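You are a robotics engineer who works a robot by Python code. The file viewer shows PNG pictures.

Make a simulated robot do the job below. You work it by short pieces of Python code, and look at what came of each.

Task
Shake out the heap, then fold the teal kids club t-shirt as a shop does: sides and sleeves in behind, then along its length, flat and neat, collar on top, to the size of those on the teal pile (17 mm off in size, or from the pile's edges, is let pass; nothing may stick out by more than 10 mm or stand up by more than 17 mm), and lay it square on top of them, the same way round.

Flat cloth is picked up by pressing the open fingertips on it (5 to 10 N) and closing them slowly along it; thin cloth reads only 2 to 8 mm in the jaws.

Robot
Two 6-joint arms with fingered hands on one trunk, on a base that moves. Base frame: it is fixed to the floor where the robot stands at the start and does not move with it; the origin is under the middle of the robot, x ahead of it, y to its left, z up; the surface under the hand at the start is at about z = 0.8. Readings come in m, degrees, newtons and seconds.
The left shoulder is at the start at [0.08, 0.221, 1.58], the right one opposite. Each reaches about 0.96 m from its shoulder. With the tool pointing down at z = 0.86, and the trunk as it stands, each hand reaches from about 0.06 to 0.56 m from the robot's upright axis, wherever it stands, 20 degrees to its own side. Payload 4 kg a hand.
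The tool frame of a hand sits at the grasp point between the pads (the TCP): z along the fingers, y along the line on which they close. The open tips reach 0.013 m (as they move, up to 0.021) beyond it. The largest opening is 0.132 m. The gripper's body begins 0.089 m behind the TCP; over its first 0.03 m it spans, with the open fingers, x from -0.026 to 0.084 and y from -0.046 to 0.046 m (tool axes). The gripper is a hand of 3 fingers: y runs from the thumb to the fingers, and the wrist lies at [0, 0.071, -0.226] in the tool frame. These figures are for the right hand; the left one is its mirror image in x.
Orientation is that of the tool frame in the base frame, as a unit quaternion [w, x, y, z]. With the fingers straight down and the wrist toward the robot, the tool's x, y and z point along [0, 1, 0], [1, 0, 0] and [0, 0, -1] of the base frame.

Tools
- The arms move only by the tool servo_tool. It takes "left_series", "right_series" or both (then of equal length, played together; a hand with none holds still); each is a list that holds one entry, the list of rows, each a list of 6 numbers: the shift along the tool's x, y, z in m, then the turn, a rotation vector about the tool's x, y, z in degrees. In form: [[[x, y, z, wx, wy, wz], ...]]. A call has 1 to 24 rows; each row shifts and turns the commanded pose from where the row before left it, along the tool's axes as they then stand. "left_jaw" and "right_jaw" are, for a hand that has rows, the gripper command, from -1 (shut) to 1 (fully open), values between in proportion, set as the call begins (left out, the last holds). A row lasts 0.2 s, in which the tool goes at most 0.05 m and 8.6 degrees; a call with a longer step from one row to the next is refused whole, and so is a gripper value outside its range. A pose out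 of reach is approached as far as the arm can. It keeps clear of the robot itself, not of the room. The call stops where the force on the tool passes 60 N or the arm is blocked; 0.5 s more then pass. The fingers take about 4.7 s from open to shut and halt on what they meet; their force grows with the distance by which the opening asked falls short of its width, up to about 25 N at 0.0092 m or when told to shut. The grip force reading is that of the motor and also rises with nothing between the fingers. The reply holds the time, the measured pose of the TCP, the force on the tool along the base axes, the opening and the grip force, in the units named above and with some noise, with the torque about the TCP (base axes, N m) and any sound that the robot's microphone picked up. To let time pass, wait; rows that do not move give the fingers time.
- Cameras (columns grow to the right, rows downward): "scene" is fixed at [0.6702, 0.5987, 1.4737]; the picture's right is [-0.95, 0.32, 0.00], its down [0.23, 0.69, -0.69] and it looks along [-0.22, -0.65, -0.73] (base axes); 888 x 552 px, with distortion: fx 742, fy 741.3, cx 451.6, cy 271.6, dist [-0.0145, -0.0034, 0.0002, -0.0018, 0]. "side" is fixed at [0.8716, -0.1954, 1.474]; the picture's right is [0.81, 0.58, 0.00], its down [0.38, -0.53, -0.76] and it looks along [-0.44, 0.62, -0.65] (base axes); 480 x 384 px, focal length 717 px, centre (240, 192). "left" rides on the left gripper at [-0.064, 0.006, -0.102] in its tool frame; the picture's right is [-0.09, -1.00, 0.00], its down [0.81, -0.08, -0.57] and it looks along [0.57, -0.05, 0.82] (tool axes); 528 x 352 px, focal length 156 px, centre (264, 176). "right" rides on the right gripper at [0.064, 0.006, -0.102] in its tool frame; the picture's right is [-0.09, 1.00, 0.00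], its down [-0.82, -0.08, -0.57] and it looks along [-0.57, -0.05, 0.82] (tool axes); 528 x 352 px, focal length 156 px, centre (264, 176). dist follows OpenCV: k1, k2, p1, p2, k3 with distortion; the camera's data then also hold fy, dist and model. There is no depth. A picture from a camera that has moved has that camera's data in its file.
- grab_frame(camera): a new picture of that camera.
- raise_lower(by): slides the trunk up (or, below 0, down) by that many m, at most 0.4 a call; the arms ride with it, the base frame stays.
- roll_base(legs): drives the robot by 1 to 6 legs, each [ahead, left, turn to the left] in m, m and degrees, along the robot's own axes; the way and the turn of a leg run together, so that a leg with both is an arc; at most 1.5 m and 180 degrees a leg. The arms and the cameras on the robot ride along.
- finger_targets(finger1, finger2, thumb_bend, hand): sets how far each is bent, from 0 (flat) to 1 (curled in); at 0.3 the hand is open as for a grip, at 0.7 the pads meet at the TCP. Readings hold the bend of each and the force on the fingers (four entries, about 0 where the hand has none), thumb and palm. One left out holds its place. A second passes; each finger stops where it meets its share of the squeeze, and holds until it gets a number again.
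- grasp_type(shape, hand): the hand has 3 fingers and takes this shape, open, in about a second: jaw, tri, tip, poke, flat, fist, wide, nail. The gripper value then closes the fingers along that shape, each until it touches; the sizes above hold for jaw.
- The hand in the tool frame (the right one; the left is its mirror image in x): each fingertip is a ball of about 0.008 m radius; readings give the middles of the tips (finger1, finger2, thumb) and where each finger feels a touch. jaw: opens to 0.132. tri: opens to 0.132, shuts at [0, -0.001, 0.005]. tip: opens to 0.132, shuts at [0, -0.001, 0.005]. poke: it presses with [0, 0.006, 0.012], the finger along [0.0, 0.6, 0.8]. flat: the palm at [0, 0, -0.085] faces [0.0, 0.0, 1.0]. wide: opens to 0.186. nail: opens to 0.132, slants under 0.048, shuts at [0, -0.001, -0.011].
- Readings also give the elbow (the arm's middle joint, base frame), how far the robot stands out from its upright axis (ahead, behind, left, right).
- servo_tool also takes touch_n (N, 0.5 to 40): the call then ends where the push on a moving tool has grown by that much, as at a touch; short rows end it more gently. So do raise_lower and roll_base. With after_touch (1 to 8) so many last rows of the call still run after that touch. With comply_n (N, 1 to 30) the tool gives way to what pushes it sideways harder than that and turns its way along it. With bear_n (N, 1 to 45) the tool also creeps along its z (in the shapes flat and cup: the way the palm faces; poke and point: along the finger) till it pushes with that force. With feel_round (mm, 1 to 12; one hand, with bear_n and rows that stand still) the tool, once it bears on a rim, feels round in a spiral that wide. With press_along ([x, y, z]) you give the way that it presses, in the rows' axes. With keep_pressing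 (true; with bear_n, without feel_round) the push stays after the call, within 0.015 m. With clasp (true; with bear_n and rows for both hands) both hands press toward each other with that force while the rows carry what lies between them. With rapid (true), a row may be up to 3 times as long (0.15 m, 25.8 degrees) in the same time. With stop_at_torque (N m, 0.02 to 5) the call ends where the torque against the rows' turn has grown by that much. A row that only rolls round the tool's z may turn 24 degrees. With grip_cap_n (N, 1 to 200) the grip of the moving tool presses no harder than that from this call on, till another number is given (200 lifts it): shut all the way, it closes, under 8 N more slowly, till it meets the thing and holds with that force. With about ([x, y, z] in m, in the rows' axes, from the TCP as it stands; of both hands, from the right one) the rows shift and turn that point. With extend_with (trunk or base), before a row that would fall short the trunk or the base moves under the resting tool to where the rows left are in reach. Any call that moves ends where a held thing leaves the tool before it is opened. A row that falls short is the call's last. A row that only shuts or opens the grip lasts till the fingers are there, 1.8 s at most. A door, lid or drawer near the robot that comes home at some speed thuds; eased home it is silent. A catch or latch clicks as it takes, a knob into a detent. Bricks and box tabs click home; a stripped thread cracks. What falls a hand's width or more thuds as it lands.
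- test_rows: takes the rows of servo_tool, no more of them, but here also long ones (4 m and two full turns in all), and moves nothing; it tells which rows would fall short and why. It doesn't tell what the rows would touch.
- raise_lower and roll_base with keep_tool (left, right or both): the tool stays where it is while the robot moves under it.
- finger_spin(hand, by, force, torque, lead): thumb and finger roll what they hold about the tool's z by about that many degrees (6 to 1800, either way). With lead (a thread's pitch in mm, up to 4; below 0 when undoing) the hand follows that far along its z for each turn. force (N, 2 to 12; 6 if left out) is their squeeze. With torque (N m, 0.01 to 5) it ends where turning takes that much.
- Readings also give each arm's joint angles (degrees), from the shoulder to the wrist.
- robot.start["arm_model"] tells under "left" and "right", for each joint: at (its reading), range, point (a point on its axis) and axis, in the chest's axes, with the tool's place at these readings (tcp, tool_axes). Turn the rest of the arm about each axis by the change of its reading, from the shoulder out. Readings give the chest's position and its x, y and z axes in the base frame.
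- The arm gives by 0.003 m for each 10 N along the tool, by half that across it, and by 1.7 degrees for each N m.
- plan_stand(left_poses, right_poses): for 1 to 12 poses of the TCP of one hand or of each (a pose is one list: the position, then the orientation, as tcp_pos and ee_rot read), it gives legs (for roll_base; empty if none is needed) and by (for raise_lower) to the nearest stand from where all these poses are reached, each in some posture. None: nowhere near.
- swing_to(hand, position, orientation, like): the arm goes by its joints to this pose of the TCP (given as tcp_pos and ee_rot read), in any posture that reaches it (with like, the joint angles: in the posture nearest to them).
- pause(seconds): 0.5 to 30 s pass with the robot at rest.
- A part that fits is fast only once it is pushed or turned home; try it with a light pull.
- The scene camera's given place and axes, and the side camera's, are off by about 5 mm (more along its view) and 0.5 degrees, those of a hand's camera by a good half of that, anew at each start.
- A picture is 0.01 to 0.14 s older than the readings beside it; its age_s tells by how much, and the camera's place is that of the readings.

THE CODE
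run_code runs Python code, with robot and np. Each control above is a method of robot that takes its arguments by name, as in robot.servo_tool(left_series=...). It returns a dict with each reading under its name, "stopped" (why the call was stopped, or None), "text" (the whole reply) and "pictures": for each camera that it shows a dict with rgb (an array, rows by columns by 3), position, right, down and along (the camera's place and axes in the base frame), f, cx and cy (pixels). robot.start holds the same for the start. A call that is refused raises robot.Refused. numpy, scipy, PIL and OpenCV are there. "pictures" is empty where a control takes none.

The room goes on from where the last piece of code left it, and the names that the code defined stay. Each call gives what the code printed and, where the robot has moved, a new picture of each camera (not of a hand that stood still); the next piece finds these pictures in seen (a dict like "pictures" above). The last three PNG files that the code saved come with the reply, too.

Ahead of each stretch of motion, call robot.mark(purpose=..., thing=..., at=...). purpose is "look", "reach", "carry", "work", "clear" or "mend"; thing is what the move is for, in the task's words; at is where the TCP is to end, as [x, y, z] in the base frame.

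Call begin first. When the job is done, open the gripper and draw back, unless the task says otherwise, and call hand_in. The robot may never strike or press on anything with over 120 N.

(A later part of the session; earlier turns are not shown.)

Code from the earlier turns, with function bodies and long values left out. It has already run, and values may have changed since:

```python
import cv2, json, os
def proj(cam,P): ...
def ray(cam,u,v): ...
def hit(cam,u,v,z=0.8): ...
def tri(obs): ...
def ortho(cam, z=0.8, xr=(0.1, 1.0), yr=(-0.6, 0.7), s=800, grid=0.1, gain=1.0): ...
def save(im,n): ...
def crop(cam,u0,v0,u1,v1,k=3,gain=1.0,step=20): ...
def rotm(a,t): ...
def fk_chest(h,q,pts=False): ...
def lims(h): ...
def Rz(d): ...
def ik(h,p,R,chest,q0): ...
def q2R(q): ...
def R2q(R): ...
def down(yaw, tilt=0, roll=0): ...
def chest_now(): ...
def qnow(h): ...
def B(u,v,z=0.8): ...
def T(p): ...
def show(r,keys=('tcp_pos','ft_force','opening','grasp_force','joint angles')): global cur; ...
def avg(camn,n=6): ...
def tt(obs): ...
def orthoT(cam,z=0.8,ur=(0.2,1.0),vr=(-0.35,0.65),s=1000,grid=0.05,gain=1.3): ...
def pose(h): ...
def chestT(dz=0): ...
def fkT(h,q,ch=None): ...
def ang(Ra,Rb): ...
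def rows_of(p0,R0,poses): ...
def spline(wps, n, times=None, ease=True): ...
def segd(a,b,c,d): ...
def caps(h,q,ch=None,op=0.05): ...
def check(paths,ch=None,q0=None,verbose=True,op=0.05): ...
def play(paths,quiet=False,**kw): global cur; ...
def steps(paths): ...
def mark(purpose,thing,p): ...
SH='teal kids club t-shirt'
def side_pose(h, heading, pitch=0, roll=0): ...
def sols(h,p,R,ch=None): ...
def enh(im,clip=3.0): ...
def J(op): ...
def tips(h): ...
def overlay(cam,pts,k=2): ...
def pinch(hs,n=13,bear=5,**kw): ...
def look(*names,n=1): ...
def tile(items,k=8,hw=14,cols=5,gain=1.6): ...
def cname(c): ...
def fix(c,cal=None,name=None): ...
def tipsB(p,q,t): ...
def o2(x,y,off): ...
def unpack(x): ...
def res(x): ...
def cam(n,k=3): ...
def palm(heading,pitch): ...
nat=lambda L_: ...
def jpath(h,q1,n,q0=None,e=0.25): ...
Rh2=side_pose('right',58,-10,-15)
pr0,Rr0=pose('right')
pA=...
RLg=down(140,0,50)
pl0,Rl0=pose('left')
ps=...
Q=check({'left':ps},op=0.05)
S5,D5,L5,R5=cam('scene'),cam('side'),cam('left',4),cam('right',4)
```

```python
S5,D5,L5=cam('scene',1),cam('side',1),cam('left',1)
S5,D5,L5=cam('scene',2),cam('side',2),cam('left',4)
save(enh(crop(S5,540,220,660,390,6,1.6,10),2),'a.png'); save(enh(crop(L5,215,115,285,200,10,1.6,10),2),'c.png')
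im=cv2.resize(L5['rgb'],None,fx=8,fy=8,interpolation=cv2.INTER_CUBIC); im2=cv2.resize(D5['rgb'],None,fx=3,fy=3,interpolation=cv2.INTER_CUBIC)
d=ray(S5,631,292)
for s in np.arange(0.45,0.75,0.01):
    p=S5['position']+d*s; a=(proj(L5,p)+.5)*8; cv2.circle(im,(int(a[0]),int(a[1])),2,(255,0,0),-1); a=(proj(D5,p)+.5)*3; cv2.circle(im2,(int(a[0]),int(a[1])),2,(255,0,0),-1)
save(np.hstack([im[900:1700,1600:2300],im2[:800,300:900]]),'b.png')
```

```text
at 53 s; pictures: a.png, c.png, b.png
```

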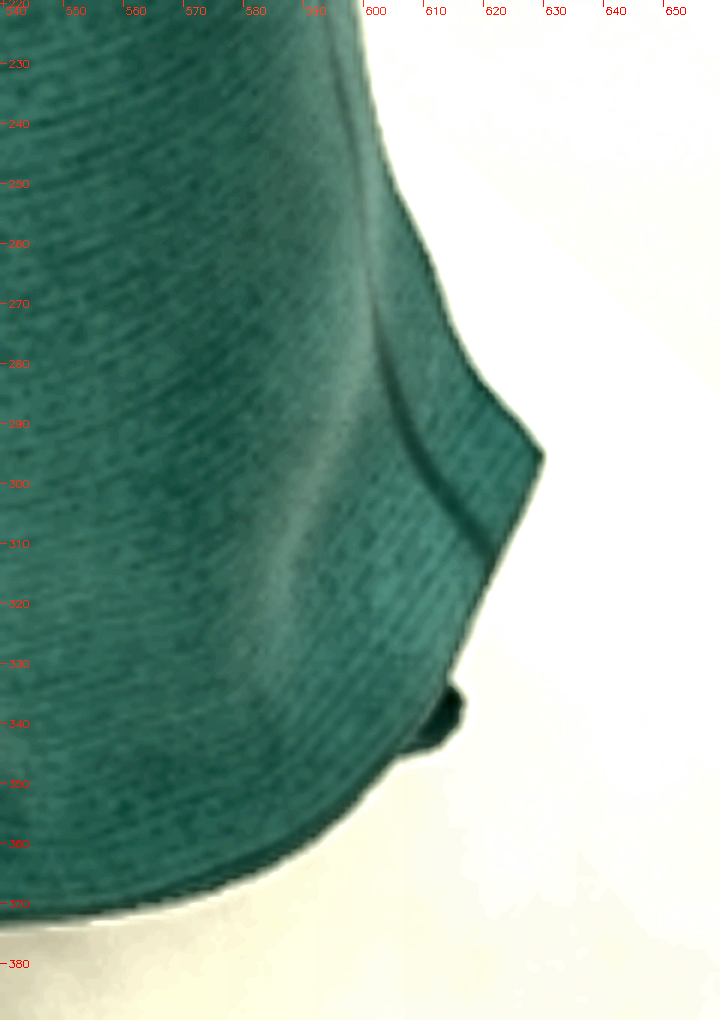

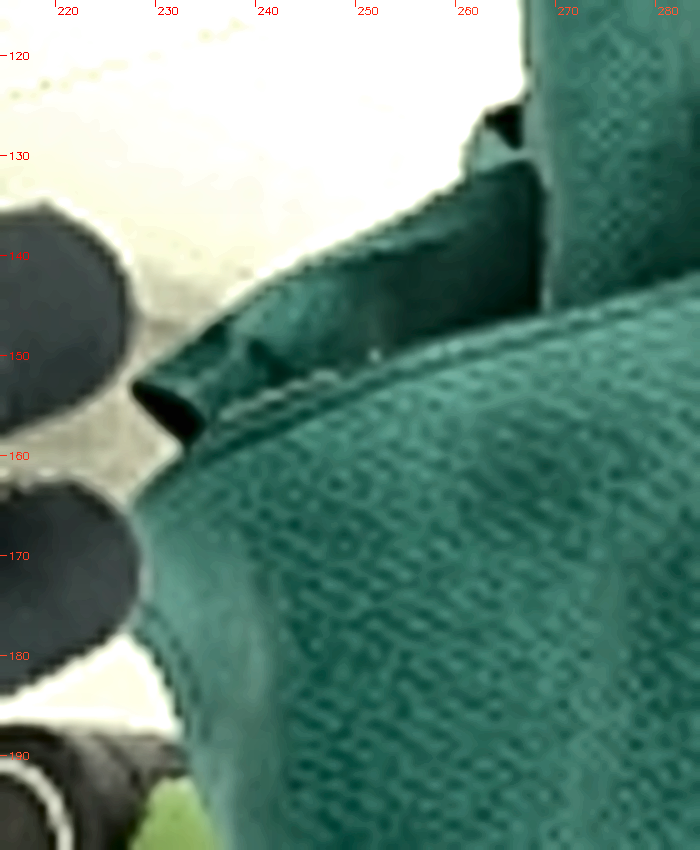

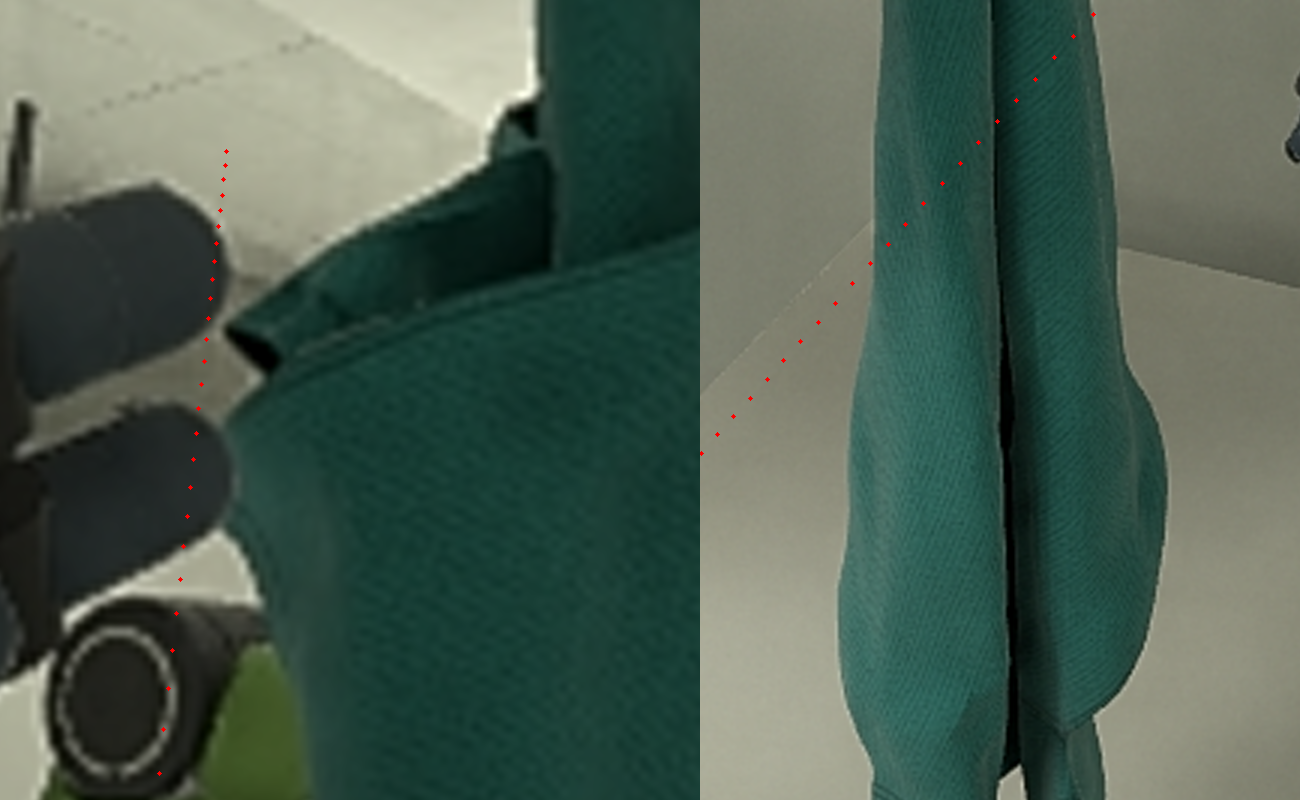

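```python
print(tt([(S5,630,295),(L5,224,169)]),tt([(S5,630,295),(L5,224,165)]),tt([(S5,630,295),(L5,224,173)]))
print('seam mid',tt([(S5,520,375),(L5,270,146)]),'sleeve cuff',tt([(S5,616,338),(L5,228,153)]))
for hd in (-60,-40,-20,0):
    for pit in (-15,0,15):
        print(hd,pit,nat(sols('left',[0.48,0.2,1.07],side_pose('left',hd,pit))))
```

```text
(array([0.4705, 0.1962, 1.0541]), [array([-0.3, -0.1]), array([-0.1, -0. ])]) (array([0.4639, 0.1913, 1.0454]), [array([0.3, 0.1]), array([0.1, 0. ])]) (array([0.4768, 0.2008, 1.0622]), [array([-0.8, -0.2]), array([-0.3, -0. ])])
seam mid (array([0.5702, 0.1956, 1.0216]), [array([-1.9, -0. ]), array([-0.9,  0. ])]) sleeve cuff (array([0.4903, 0.2082, 1.028 ]), [array([-1.9, -0.5]), array([-0.8, -0.1])])
-60 -15 [[-2.0, -1.0, 78.0, 99.0, -101.0, -21.0]]
-60 0 [[-1.0, -4.0, 91.0, 90.0, -99.0, -3.0]]
-60 15 [[-2.0, -4.0, 101.0, 80.0, -100.0, 15.0]]
-40 -15 [[-9.0, -12.0, 89.0, 106.0, -76.0, -27.0]]
-40 0 [[-8.0, -15.0, 102.0, 91.0, -72.0, -4.0]]
-40 15 [[-9.0, -15.0, 111.0, 76.0, -74.0, 20.0]]
-20 -15 [[-24.0, -18.0, 94.0, 123.0, -45.0, -43.0]]
-20 0 [[-24.0, -22.0, 107.0, 97.0, -37.0, -9.0]]
-20 15 [[-24.0, -22.0, 116.0, 67.0, -41.0, 31.0]]
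0 -15 []
0 0 [[-44.0, -20.0, 106.0, -146.0, -6.0, -124.0]]
0 15 [[-42.0, -21.0, 116.0, -3.0, -16.0, 103.0]]
at 53 s; pictures: none, as the robot has not moved
```

```python
RLg=side_pose('left',-28,3); pg=np.array([0.48,0.198,1.056]); pre=pg-0.06*RLg[:,2]
q,e=ik('left',pre,RLg,chestT(),np.array([-20,-20,107,90,-50,0.])); print(q,e,pre)
ps=jpath('left',q,20); steps({'left':ps}); Q=check({'left':ps})
print(np.array([np.r_[p,p+R@[0,-0.045,0],fkT('left',qq)[2][2]] for (p,R),qq in zip(ps,Q['left'])])[::2].round(3))
```

```text
[-13.31146754 -28.53279246 111.01342168  92.49323014 -55.18408495
  -5.6244381 ] 3.5303460884730994e-10 [0.42709575 0.22612969 1.05914016]
left 20 max step 0.0196 9.34
left maxerr 0.0000 at 11 qmin [-13. -29.  57.  61. -86.  -6.] qmax [  2.  36. 111.  92. -55. 151.] maxdq 10.1 end [-13. -29. 111.  92. -55.  -6.]
arm gap [ 0.233 19.     6.     0.   ]
[[ 0.624  0.284  1.053  0.657  0.253  1.057  0.331  0.446  1.221]
 [ 0.612  0.271  1.02   0.641  0.238  1.03   0.303  0.44   1.199]
 [ 0.6    0.257  0.988  0.623  0.222  1.006  0.269  0.435  1.176]
 [ 0.586  0.241  0.963  0.6    0.205  0.985  0.226  0.431  1.154]
 [ 0.569  0.227  0.948  0.573  0.19   0.974  0.175  0.43   1.137]
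 [ 0.548  0.216  0.95   0.542  0.179  0.974  0.121  0.432  1.126]
 [ 0.522  0.211  0.966  0.508  0.174  0.986  0.069  0.438  1.124]
 [ 0.494  0.213  0.99   0.476  0.174  1.005  0.022  0.446  1.128]
 [ 0.467  0.217  1.018  0.446  0.178  1.026 -0.017  0.455  1.136]
 [ 0.44   0.223  1.045  0.419  0.183  1.048 -0.05   0.464  1.147]]
at 53 s; pictures: none, as the robot has not moved
```

```python
pj=jpath('left',q,22,e=0.15); p0,R0=pose('left')
pc=spline([(p0,R0),(np.array([0.56,0.315,1.04]),R0),(np.array([0.47,0.295,1.04]),R0),(pre,R0)],22,times=[0,1,2.1,3])
ps=[(a[0],b[1]) for a,b in zip(pc,pj)]
steps({'left':ps}); Q=check({'left':ps}); print(max(fkT('left',q_)[2][4][1] for q_ in Q['left']))
mark('reach','second hem corner of the '+SH,pre)
r=play({'left':ps},left_jaw=J(0.045))
S6,L6=cam('scene',2),cam('left',4)
save(enh(crop(L6,180,70,360,250,5,1.6,10),2),'a.png')
```

```text
left 22 max step 0.0166 7.81
left maxerr 0.0000 at 17 qmin [-13. -29.  59.  61. -90.  -6.] qmax [  8.  36. 115.  92. -55. 152.] maxdq 9.6 end [-13. -29. 111.  92. -55.  -6.]
arm gap [ 0.233 21.     6.     0.   ]
0.4932314005571925
t 58.4 stopped None
  left uvz [0.4267 0.2265 1.059 ] {'ft_force': [1.8, -0.2, -1.1], 'opening': 0.0445, 'grasp_force': 0.2, 'joint angles': [-13.5, -28.9, 0.0, 111.4, 92.4, -55.2, -5.5]}
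  right uvz [0.5502 0.1395 1.3343] {'ft_force': [2.7, 0.6, -0.6], 'opening': 0.0, 'grasp_force': 25.2, 'joint angles': [12.1, 12.1, 0.0, 114.2, 99.5, -105.6, 19.2]}
  err left [-0.0004  0.0004 -0.0001] 0.2
at 58 s; pictures: scene, left, side, a.png
```

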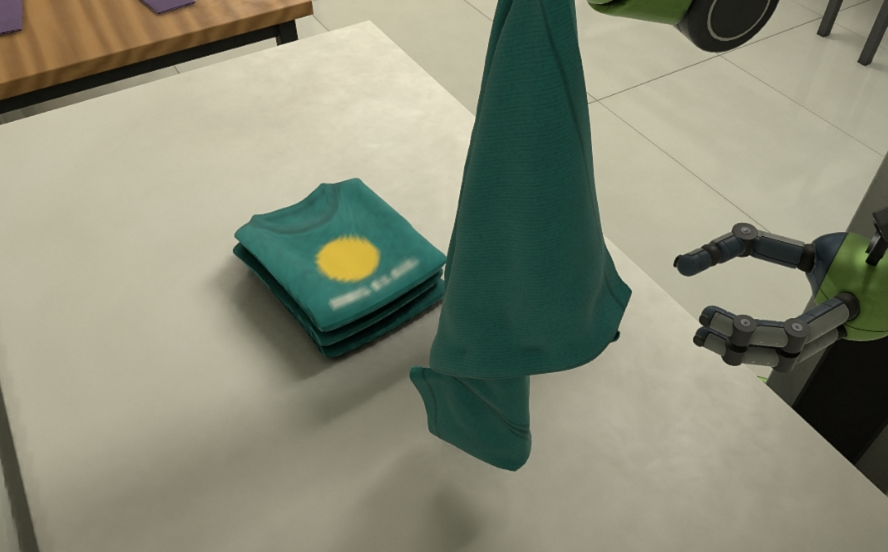

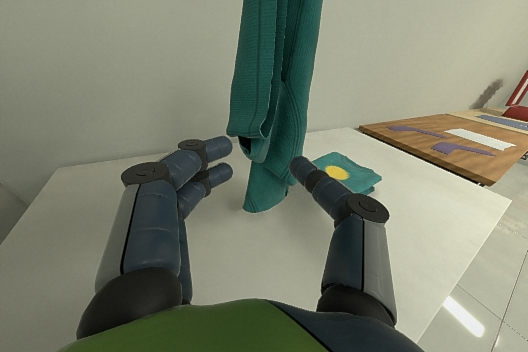

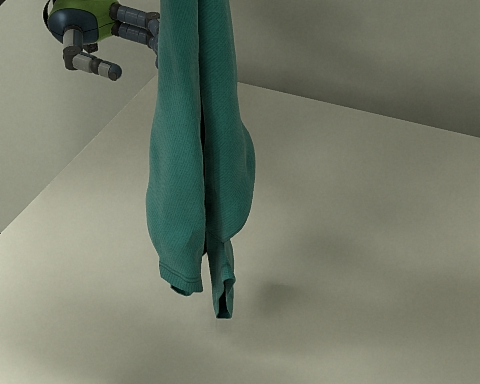

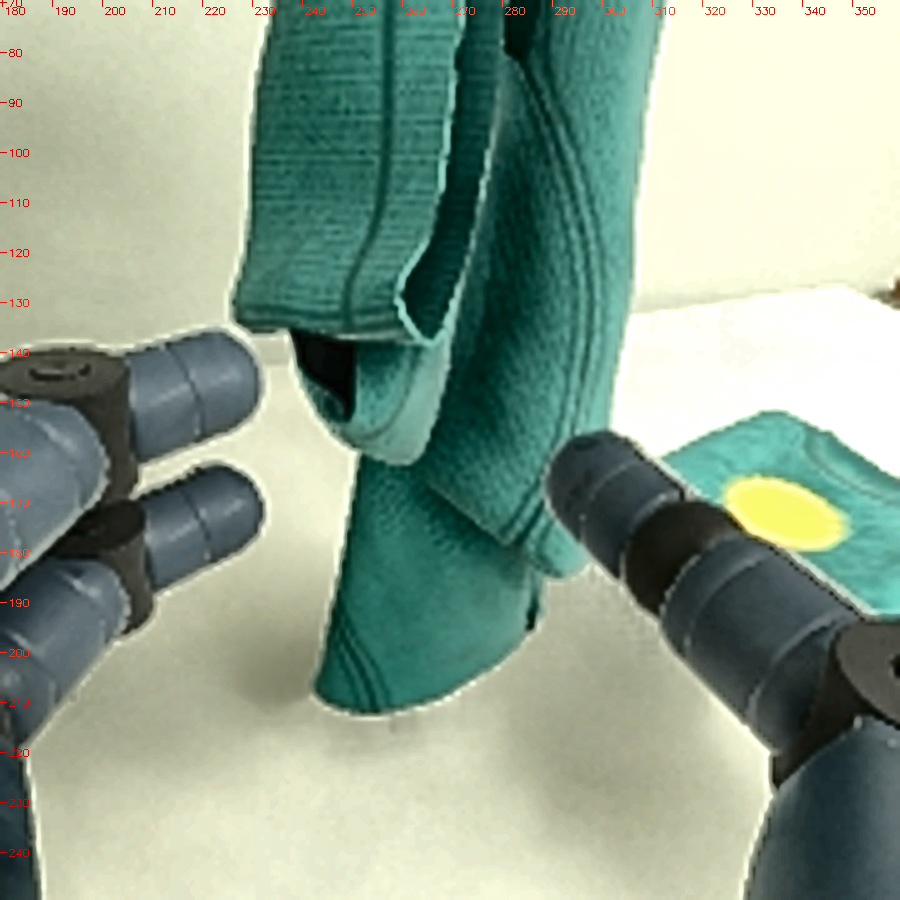

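```python
print('corner',tt([(S6,631,292),(L6,263,138)]))
print('stitch@seam',tt([(S6,622,310),(L6,249,135)]))
print('seam 4cm',tt([(S6,600,348),(L6,227,132)]))
print('sleeve',tt([(S6,617,336),(L6,249,153)]),tt([(S6,617,336),(L6,260,162)]))
p,R=pose('left'); print(R.T@(tt([(S6,631,292),(L6,263,138)])[0]-p),R.T@(tt([(S6,622,310),(L6,249,135)])[0]-p),R.T@(tt([(S6,617,336),(L6,249,153)])[0]-p))
```

```text
corner (array([0.4721, 0.1988, 1.059 ]), [array([0.5, 1.6]), array([ 1. , -0.7])])
stitch@seam (array([0.4877, 0.2076, 1.0566]), [array([0.5, 1.4]), array([ 0.8, -0.6])])
seam 4cm (array([0.5191, 0.2227, 1.0488]), [array([0.6, 1.2]), array([ 0.6, -0.4])])
sleeve (array([0.4893, 0.2084, 1.0319]), [array([-0.8, -1.9]), array([-1.1,  0.7])]) (array([0.4808, 0.1995, 1.0207]), [array([-2., -5.]), array([-2.9,  1.9])])
[-0.00287603 -0.00298275  0.0530341 ] [-0.00100618  0.01214882  0.06273459] [0.02360094 0.01362228 0.06510279]
at 58 s; pictures: none, as the robot has not moved
```

```python
RLg=side_pose('left',-14,0); pg=np.array([0.484,0.205,1.074])
p0,R0=pose('left')
ps=spline([(p0,R0),(np.array([0.455,0.213,1.072]),side_pose('left',-19,1)),(pg,RLg)],6)
steps({'left':ps}); Q=check({'left':ps})
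mark('reach','second hem corner of the '+SH,pg)
r=play({'left':ps},left_jaw=J(0.04))
L6=cam('left',2); save(enh(crop(L6,180,90,340,250,5,1.6,10),2),'a.png')
```

```text
left 6 max step 0.0141 3.15
left maxerr 0.0000 at 4 qmin [-28. -28. 107.  93. -52. -10.] qmax [-15. -22. 111.  99. -27.  -6.] maxdq 6.7 end [-28. -22. 107.  99. -27. -10.]
arm gap [0.206 5.    4.    6.   ]
t 60.2 stopped None
  left uvz [0.4841 0.205  1.0745] {'ft_force': [2.3, -0.4, -1.6], 'opening': 0.0419, 'grasp_force': 0.0, 'joint angles': [-29.0, -22.5, 0.0, 108.0, 99.7, -25.7, -10.8]}
  right uvz [0.55   0.1393 1.3343] {'ft_force': [3.0, 0.6, -0.5], 'opening': 0.0, 'grasp_force': 25.3, 'joint angles': [12.1, 12.0, 0.0, 114.3, 99.5, -105.6, 19.2]}
  err left [0.0001 0.     0.0005] 0.2
at 61 s; pictures: scene, left, side, a.png
```

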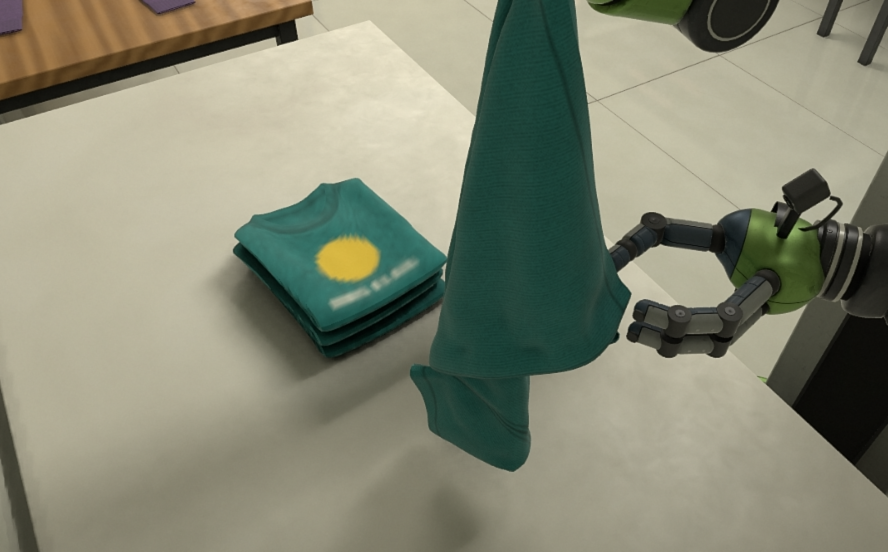

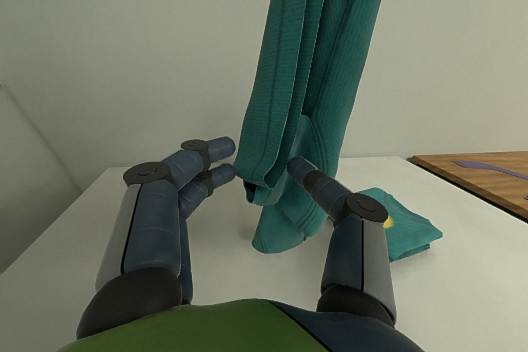

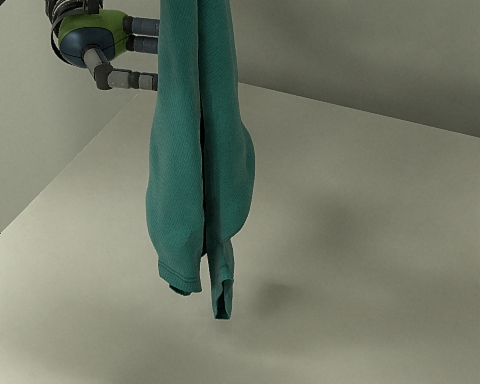

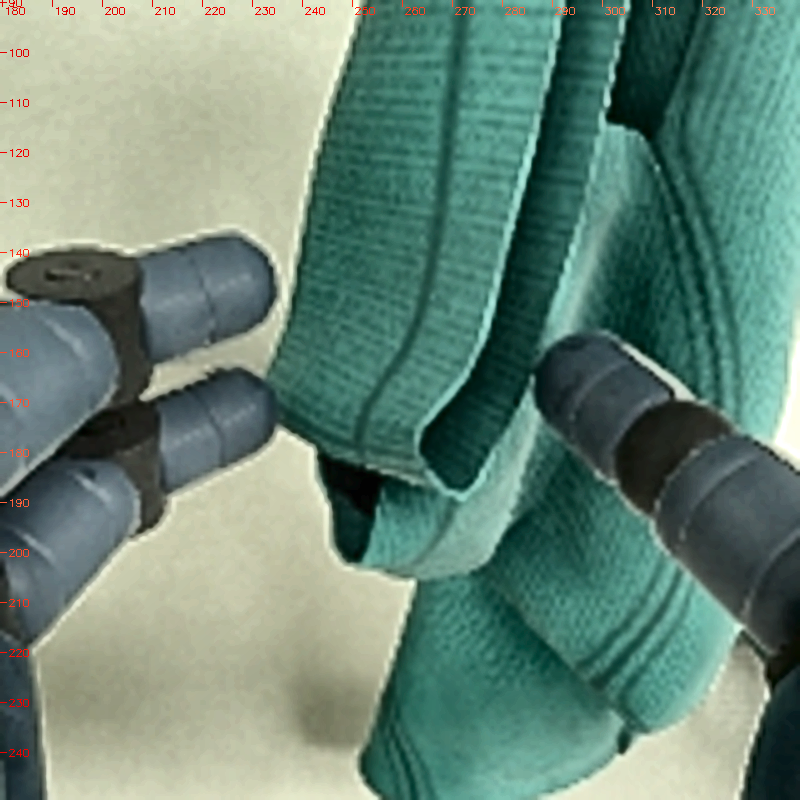

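```python
p,R=pose('left')
ps=[(p+[0.006,-0.003,-0.001],R),(p+[0.009,-0.003,-0.002],R)]; ps+= [ps[-1]]*8
r=play({'left':ps},left_jaw=-1); print(r['left_fingertips'])
```

```text
t 63.2 stopped None
  left uvz [0.4931 0.202  1.0723] {'ft_force': [2.2, 0.2, -1.7], 'opening': 0.0, 'grasp_force': 8.4, 'joint angles': [-28.6, -21.0, 0.0, 106.6, 99.4, -25.9, -10.5]}
  right uvz [0.5502 0.1394 1.3342] {'ft_force': [2.8, 0.5, -0.2], 'opening': 0.0, 'grasp_force': 25.1, 'joint angles': [12.1, 12.1, 0.0, 114.3, 99.5, -105.6, 19.2]}
  err left [ 0.0001 -0.0001 -0.0002] 0.0
[[-0.0125, 0.0034, 0.0062], [0.0118, 0.0039, 0.0058], [-0.0001, -0.0055, 0.0044]]
at 64 s; pictures: scene, left, side
```

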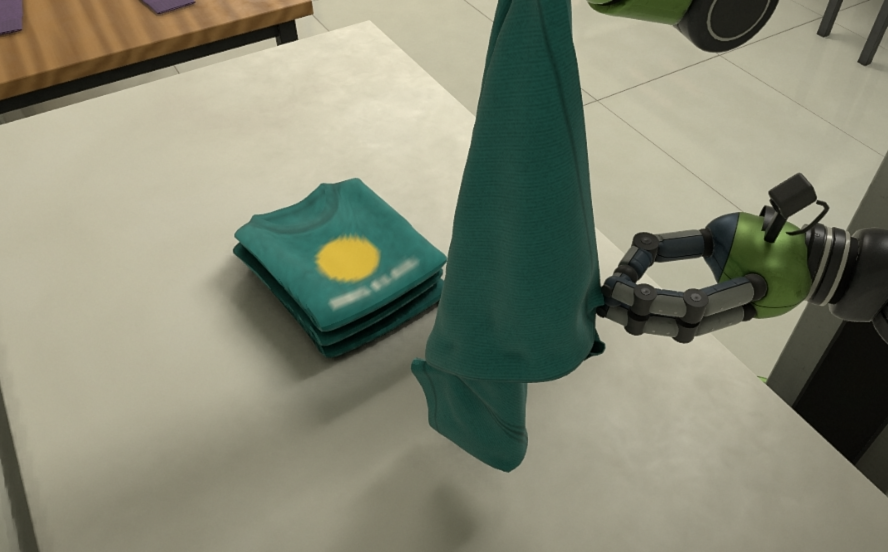

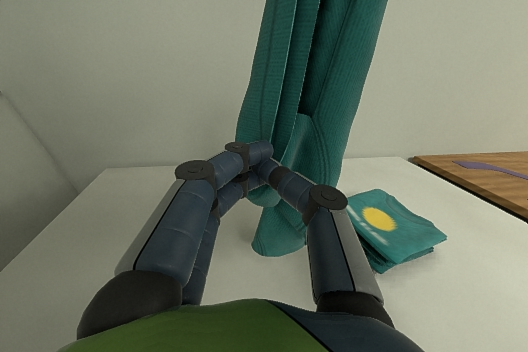

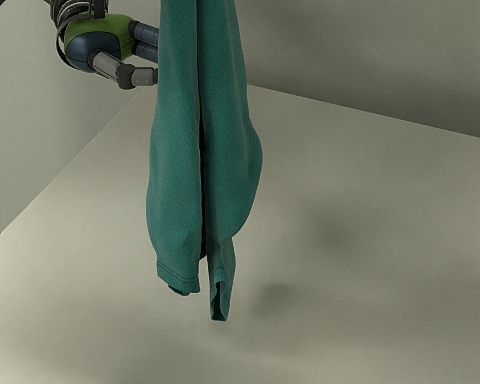

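```python
S6,L6=cam('scene',2),cam('left',4)
save(enh(crop(L6,215,110,315,215,9,1.6,10),2),'a.png'); save(enh(crop(S6,560,240,670,380,7,1.6,10),2),'b.png')
g=robot.grab_frame(camera='left'); print(g['text'][:600])
```

```text
taken
at 65 s; pictures: a.png, b.png
```

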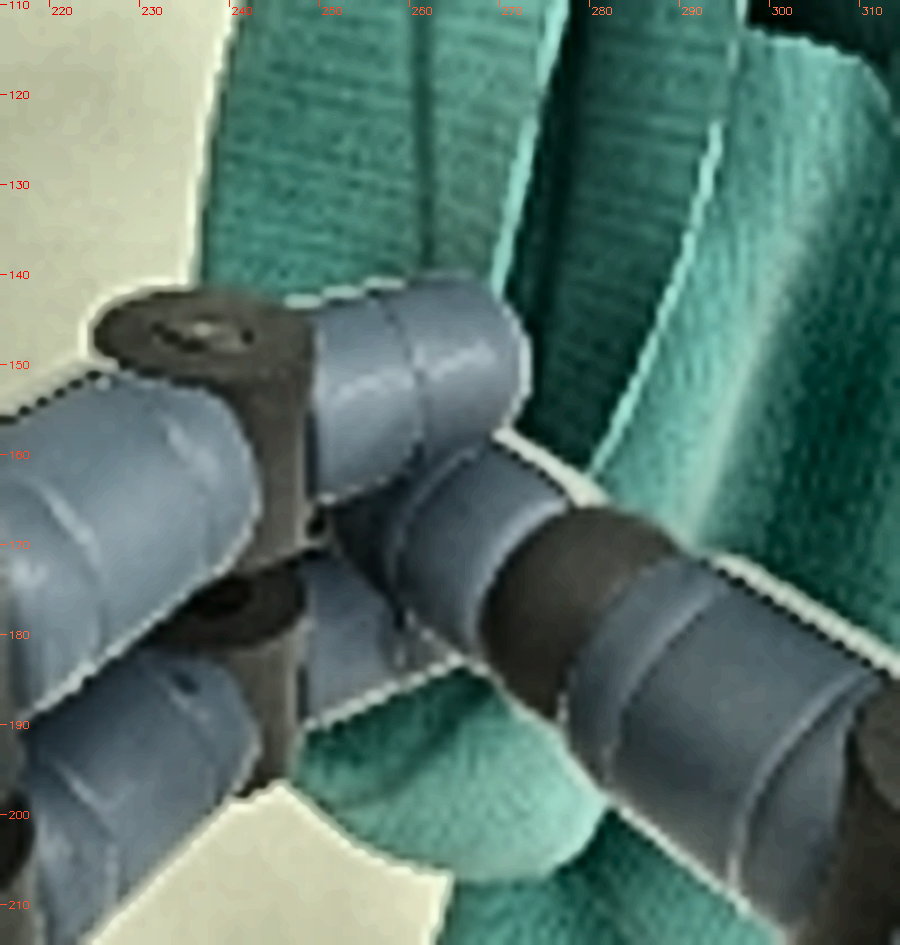

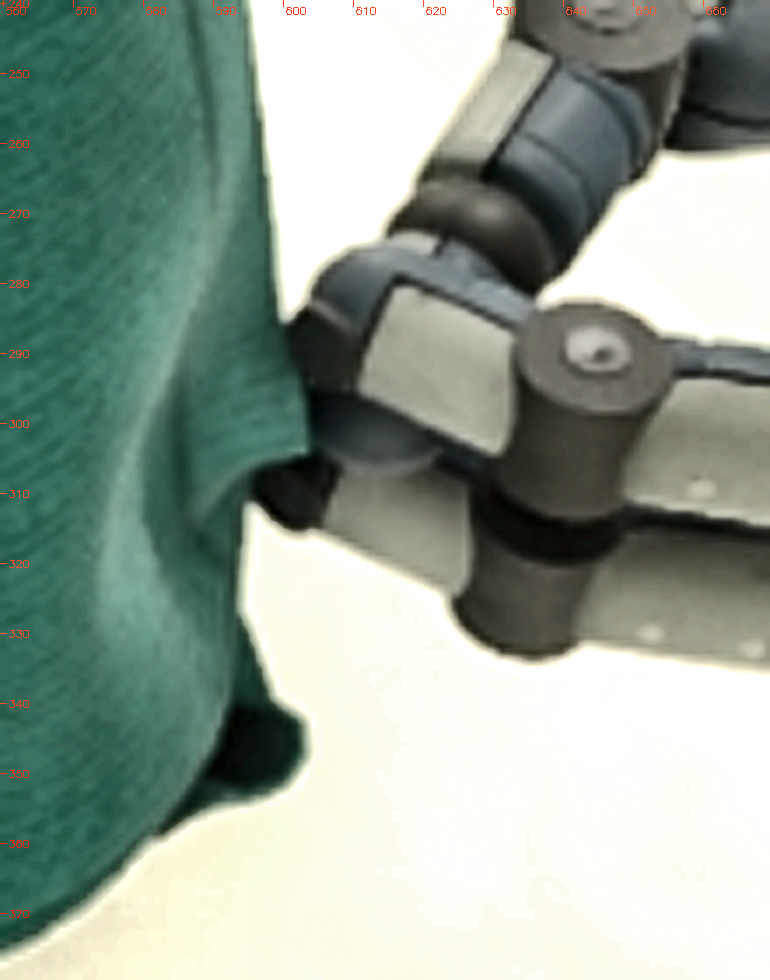

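```python
p,R=pose('left'); pr0,Rr0=pose('right')
paths={'left':spline([(p,R),(np.array([0.455,0.238,1.07]),R)],10),'right':spline([(pr0,Rr0),(pr0,Rz(-28)@Rr0)],10)}
steps(paths); Q=check(paths)
mark('mend','second hem corner of the '+SH,paths['left'][-1][0])
r=play(paths,left_jaw=J(0.045))
```

```text
left 10 max step 0.007 0.0
right 10 max step 0.0 3.72
left maxerr 0.0000 at 1 qmin [-28. -28. 106.  99. -31. -14.] qmax [-24. -21. 110. 103. -27. -10.] maxdq 1.1 end [-24. -28. 110. 103. -31. -14.]
right maxerr 0.0000 at 5 qmin [   5.   -2.  115.   78. -104.   19.] qmax [ 12.  12. 132.  98. -79.  23.] maxdq 3.6 end [  5.  -2. 132.  78. -79.  23.]
arm gap [0.203 0.    4.    6.   ]
t 67.4 stopped None
  left uvz [0.4549 0.2385 1.0701] {'ft_force': [2.8, -0.5, -2.1], 'opening': 0.045, 'grasp_force': 0.0, 'joint angles': [-24.3, -28.4, 0.0, 110.9, 103.0, -30.8, -15.0]}
  right uvz [0.5495 0.1399 1.3351] {'ft_force': [3.2, 0.7, -0.7], 'opening': 0.0, 'grasp_force': 24.7, 'joint angles': [5.7, -2.7, 0.0, 132.5, 78.3, -78.7, 23.3]}
  err left [-0.0001  0.0005  0.0001] 0.0
  err right [-0.0007  0.0006  0.0009] 0.4
at 68 s; pictures: scene, right, left, side
```

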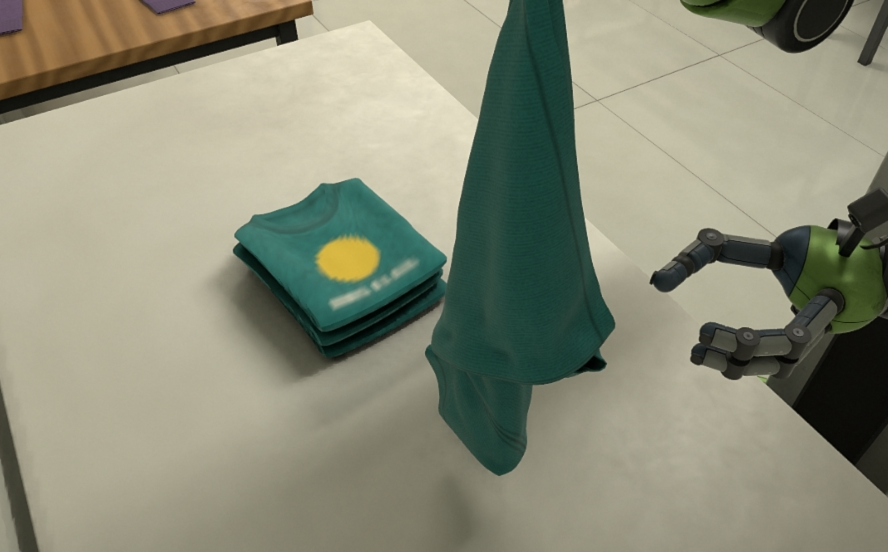

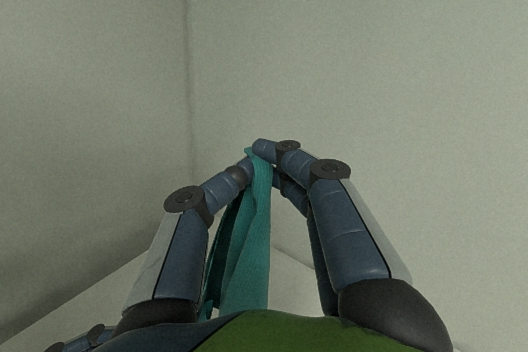

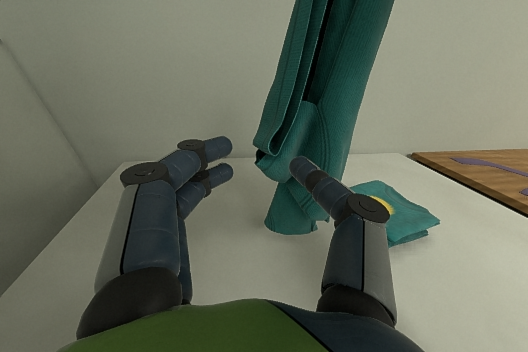

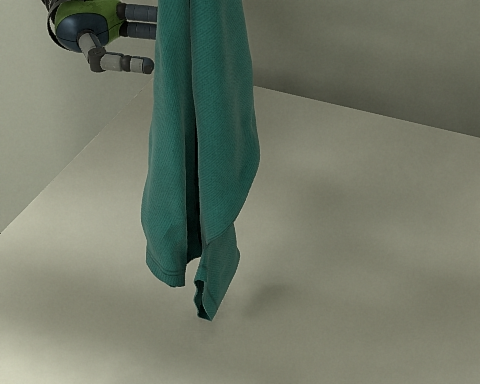

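```python
import time; time.sleep(3)
S6,L6=cam('scene',2),cam('left',4)
save(enh(crop(L6,190,70,350,230,6,1.6,10),2),'a.png'); save(enh(crop(S6,500,230,680,420,5,1.6,10),2),'b.png')
```

```text
at 68 s; pictures: a.png, b.png
```

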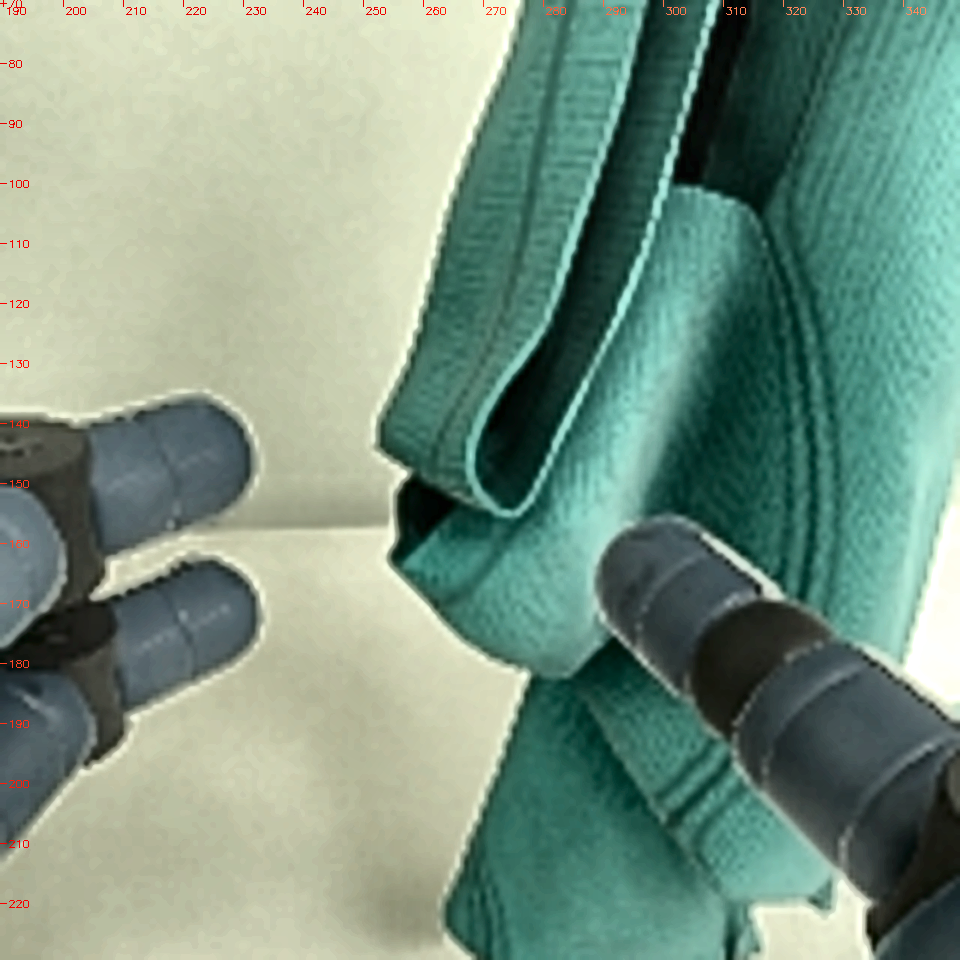

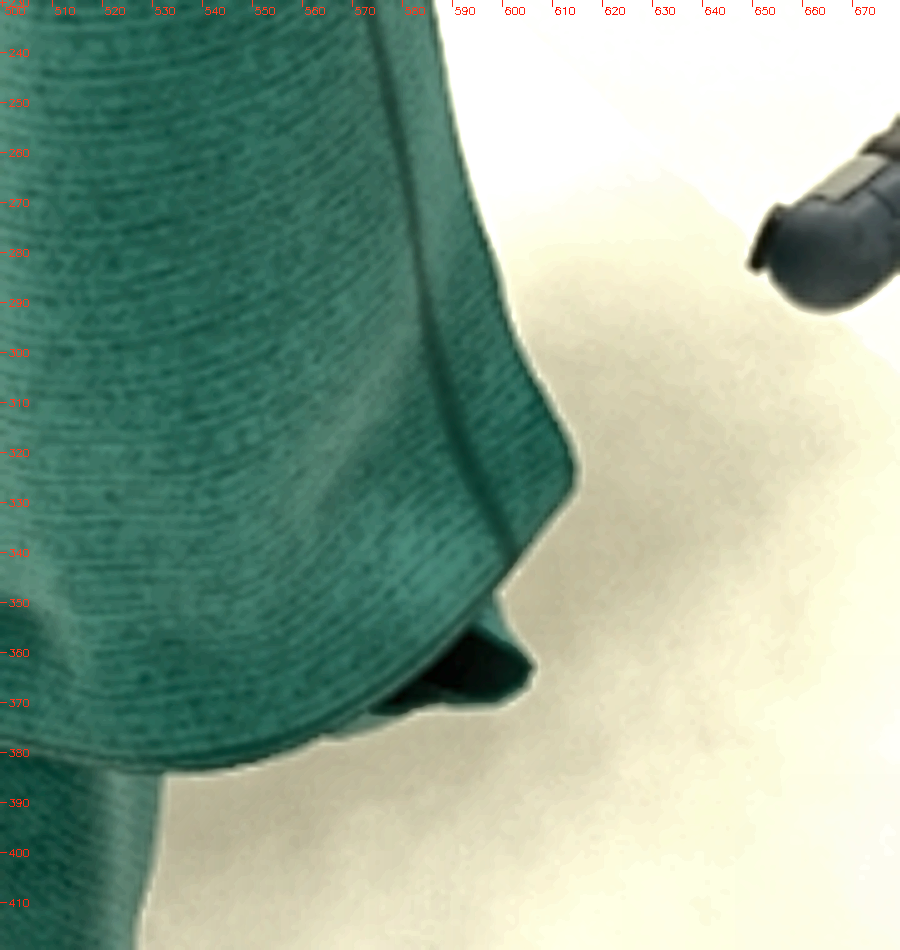

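```python
for n,o in dict(corner=[(S6,615,325),(L6,273,155)],stitch=[(S6,603,342),(L6,262,148)],seam=[(S6,575,371),(L6,253,143)],edge=[(S6,601,293),(L6,281,122)],edge2=[(S6,594,268),(L6,288,104)],st2=[(S6,588,305),(L6,274,120)],sleeve=[(S6,606,363),(L6,257,164)]).items(): print(n,tt(o))
```

```text
corner (array([0.4995, 0.2131, 1.0549]), [array([-0.4, -0.8]), array([-0.6,  0.3])])
stitch (array([0.5171, 0.2211, 1.0551]), [array([-0.4, -0.7]), array([-0.5,  0.2])])
seam (array([0.5461, 0.2267, 1.0484]), [array([-1. , -1.8]), array([-1. ,  0.5])])
edge (array([0.5111, 0.2044, 1.0872]), [array([0.1, 0.2]), array([ 0.1, -0.1])])
edge2 (array([0.5143, 0.1972, 1.1053]), [array([0.6, 2.7]), array([ 1.7, -1.2])])
st2 (array([0.5247, 0.2075, 1.0854]), [array([0.1, 0.3]), array([ 0.2, -0.1])])
sleeve (array([0.515 , 0.2264, 1.035 ]), [array([-0.6, -1. ]), array([-0.6,  0.3])])
at 68 s; pictures: none, as the robot has not moved
```

```python
RLg=side_pose('left',-10,0); pg=np.array([0.518,0.209,1.071])
p0,R0=pose('left')
ps=spline([(p0,R0),(np.array([0.485,0.214,1.071]),side_pose('left',-12,0)),(pg,RLg)],6)
steps({'left':ps}); Q=check({'left':ps})
mark('reach','second hem corner of the '+SH,pg)
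r=play({'left':ps})
L6=cam('left',2); save(enh(crop(L6,190,100,340,230,6,1.6,10),2),'a.png'); S6=cam('scene',1); save(enh(crop(S6,540,250,680,400,5,1.6,10),2),'b.png')
```

```text
left 6 max step 0.0149 0.89
left maxerr 0.0000 at 2 qmin [-28. -27. 104.  99. -29. -14.] qmax [-25. -18. 110. 103. -23. -10.] maxdq 2.4 end [-27. -18. 104.  99. -23. -10.]
arm gap [0.169 5.    4.    3.   ]
t 69.7 stopped None
  left uvz [0.5184 0.2089 1.0713] {'ft_force': [2.1, 0.0, -2.1], 'opening': 0.045, 'grasp_force': 0.1, 'joint angles': [-28.0, -18.2, 0.0, 104.3, 99.7, -22.9, -10.4]}
  right uvz [0.5498 0.1398 1.3348] {'ft_force': [3.2, 0.7, -0.8], 'opening': 0.0, 'grasp_force': 24.9, 'joint angles': [5.7, -2.7, 0.0, 132.6, 78.4, -78.8, 23.3]}
  err left [ 0.0004 -0.0001  0.0003] 0.2
at 71 s; pictures: scene, left, side, a.png, b.png
```

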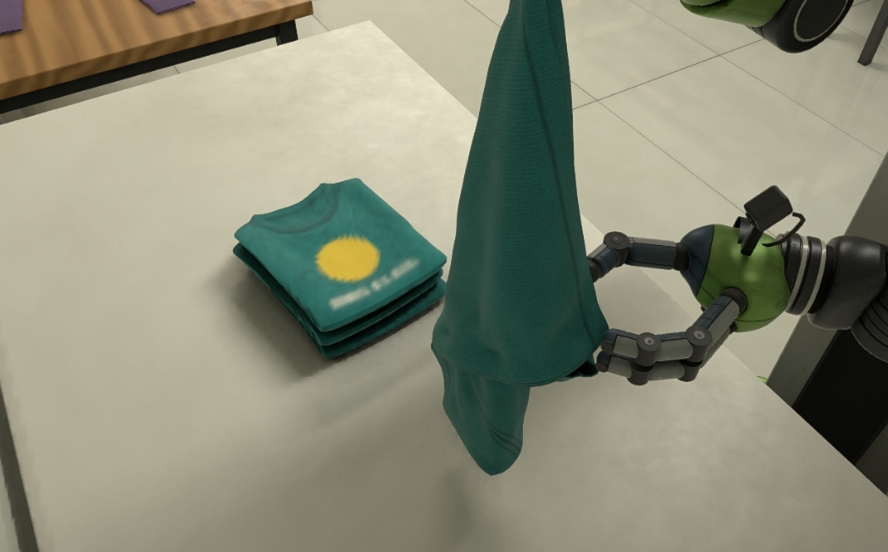

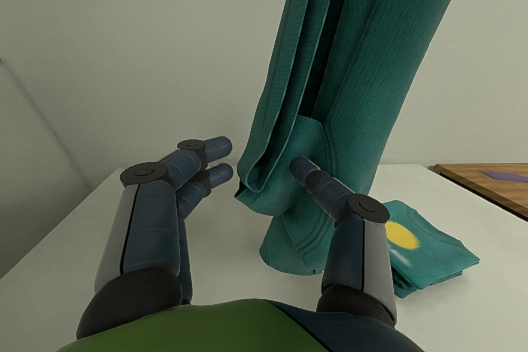

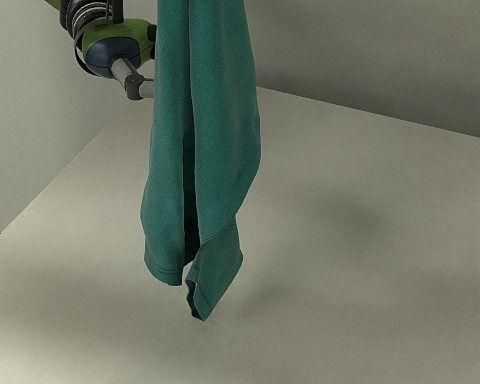

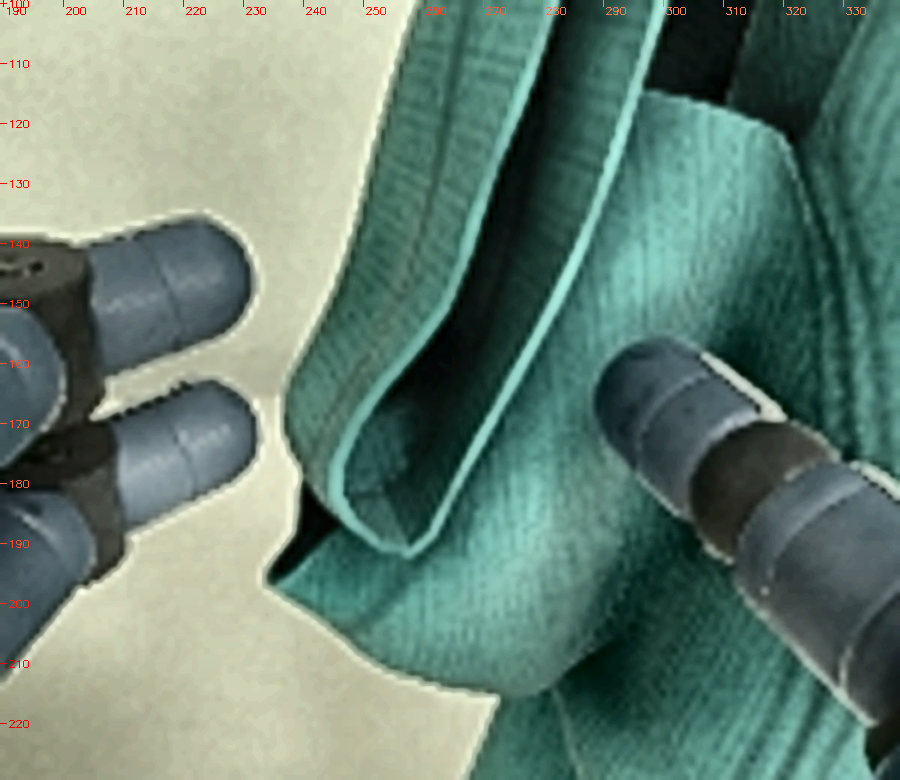

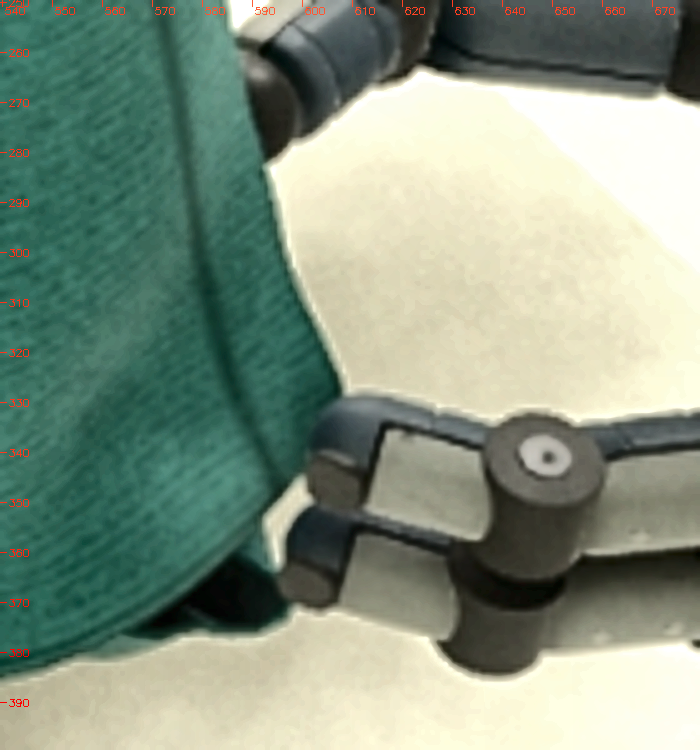

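```python
p,R=pose('left')
ps=[(p+[0.001,0.005,-0.003],R),(p+[0.002,0.009,-0.004],R)]; ps+= [ps[-1]]*9
r=play({'left':ps},left_jaw=-1); print(r['left_fingertips'])
L6=cam('left',2); save(enh(crop(L6,190,100,340,230,6,1.6,10),2),'a.png'); S6=cam('scene',1); save(enh(crop(S6,540,250,680,400,5,1.6,10),2),'b.png')
```

```text
t 73.3 stopped None
  left uvz [0.52   0.2175 1.0672] {'ft_force': [2.8, -0.9, -1.6], 'opening': 0.0, 'grasp_force': 25.2, 'joint angles': [-26.1, -18.4, 0.0, 103.8, 100.4, -24.9, -11.3]}
  right uvz [0.5497 0.1399 1.3348] {'ft_force': [3.2, 1.0, -0.8], 'opening': 0.0, 'grasp_force': 24.8, 'joint angles': [5.7, -2.7, 0.0, 132.5, 78.4, -78.8, 23.3]}
  err left [-0.0004 -0.0003 -0.0001] 0.2
[[-0.0126, 0.0031, 0.0065], [0.0121, 0.0055, 0.0059], [-0.0003, -0.0053, 0.0045]]
at 75 s; pictures: scene, left, side, a.png, b.png
```

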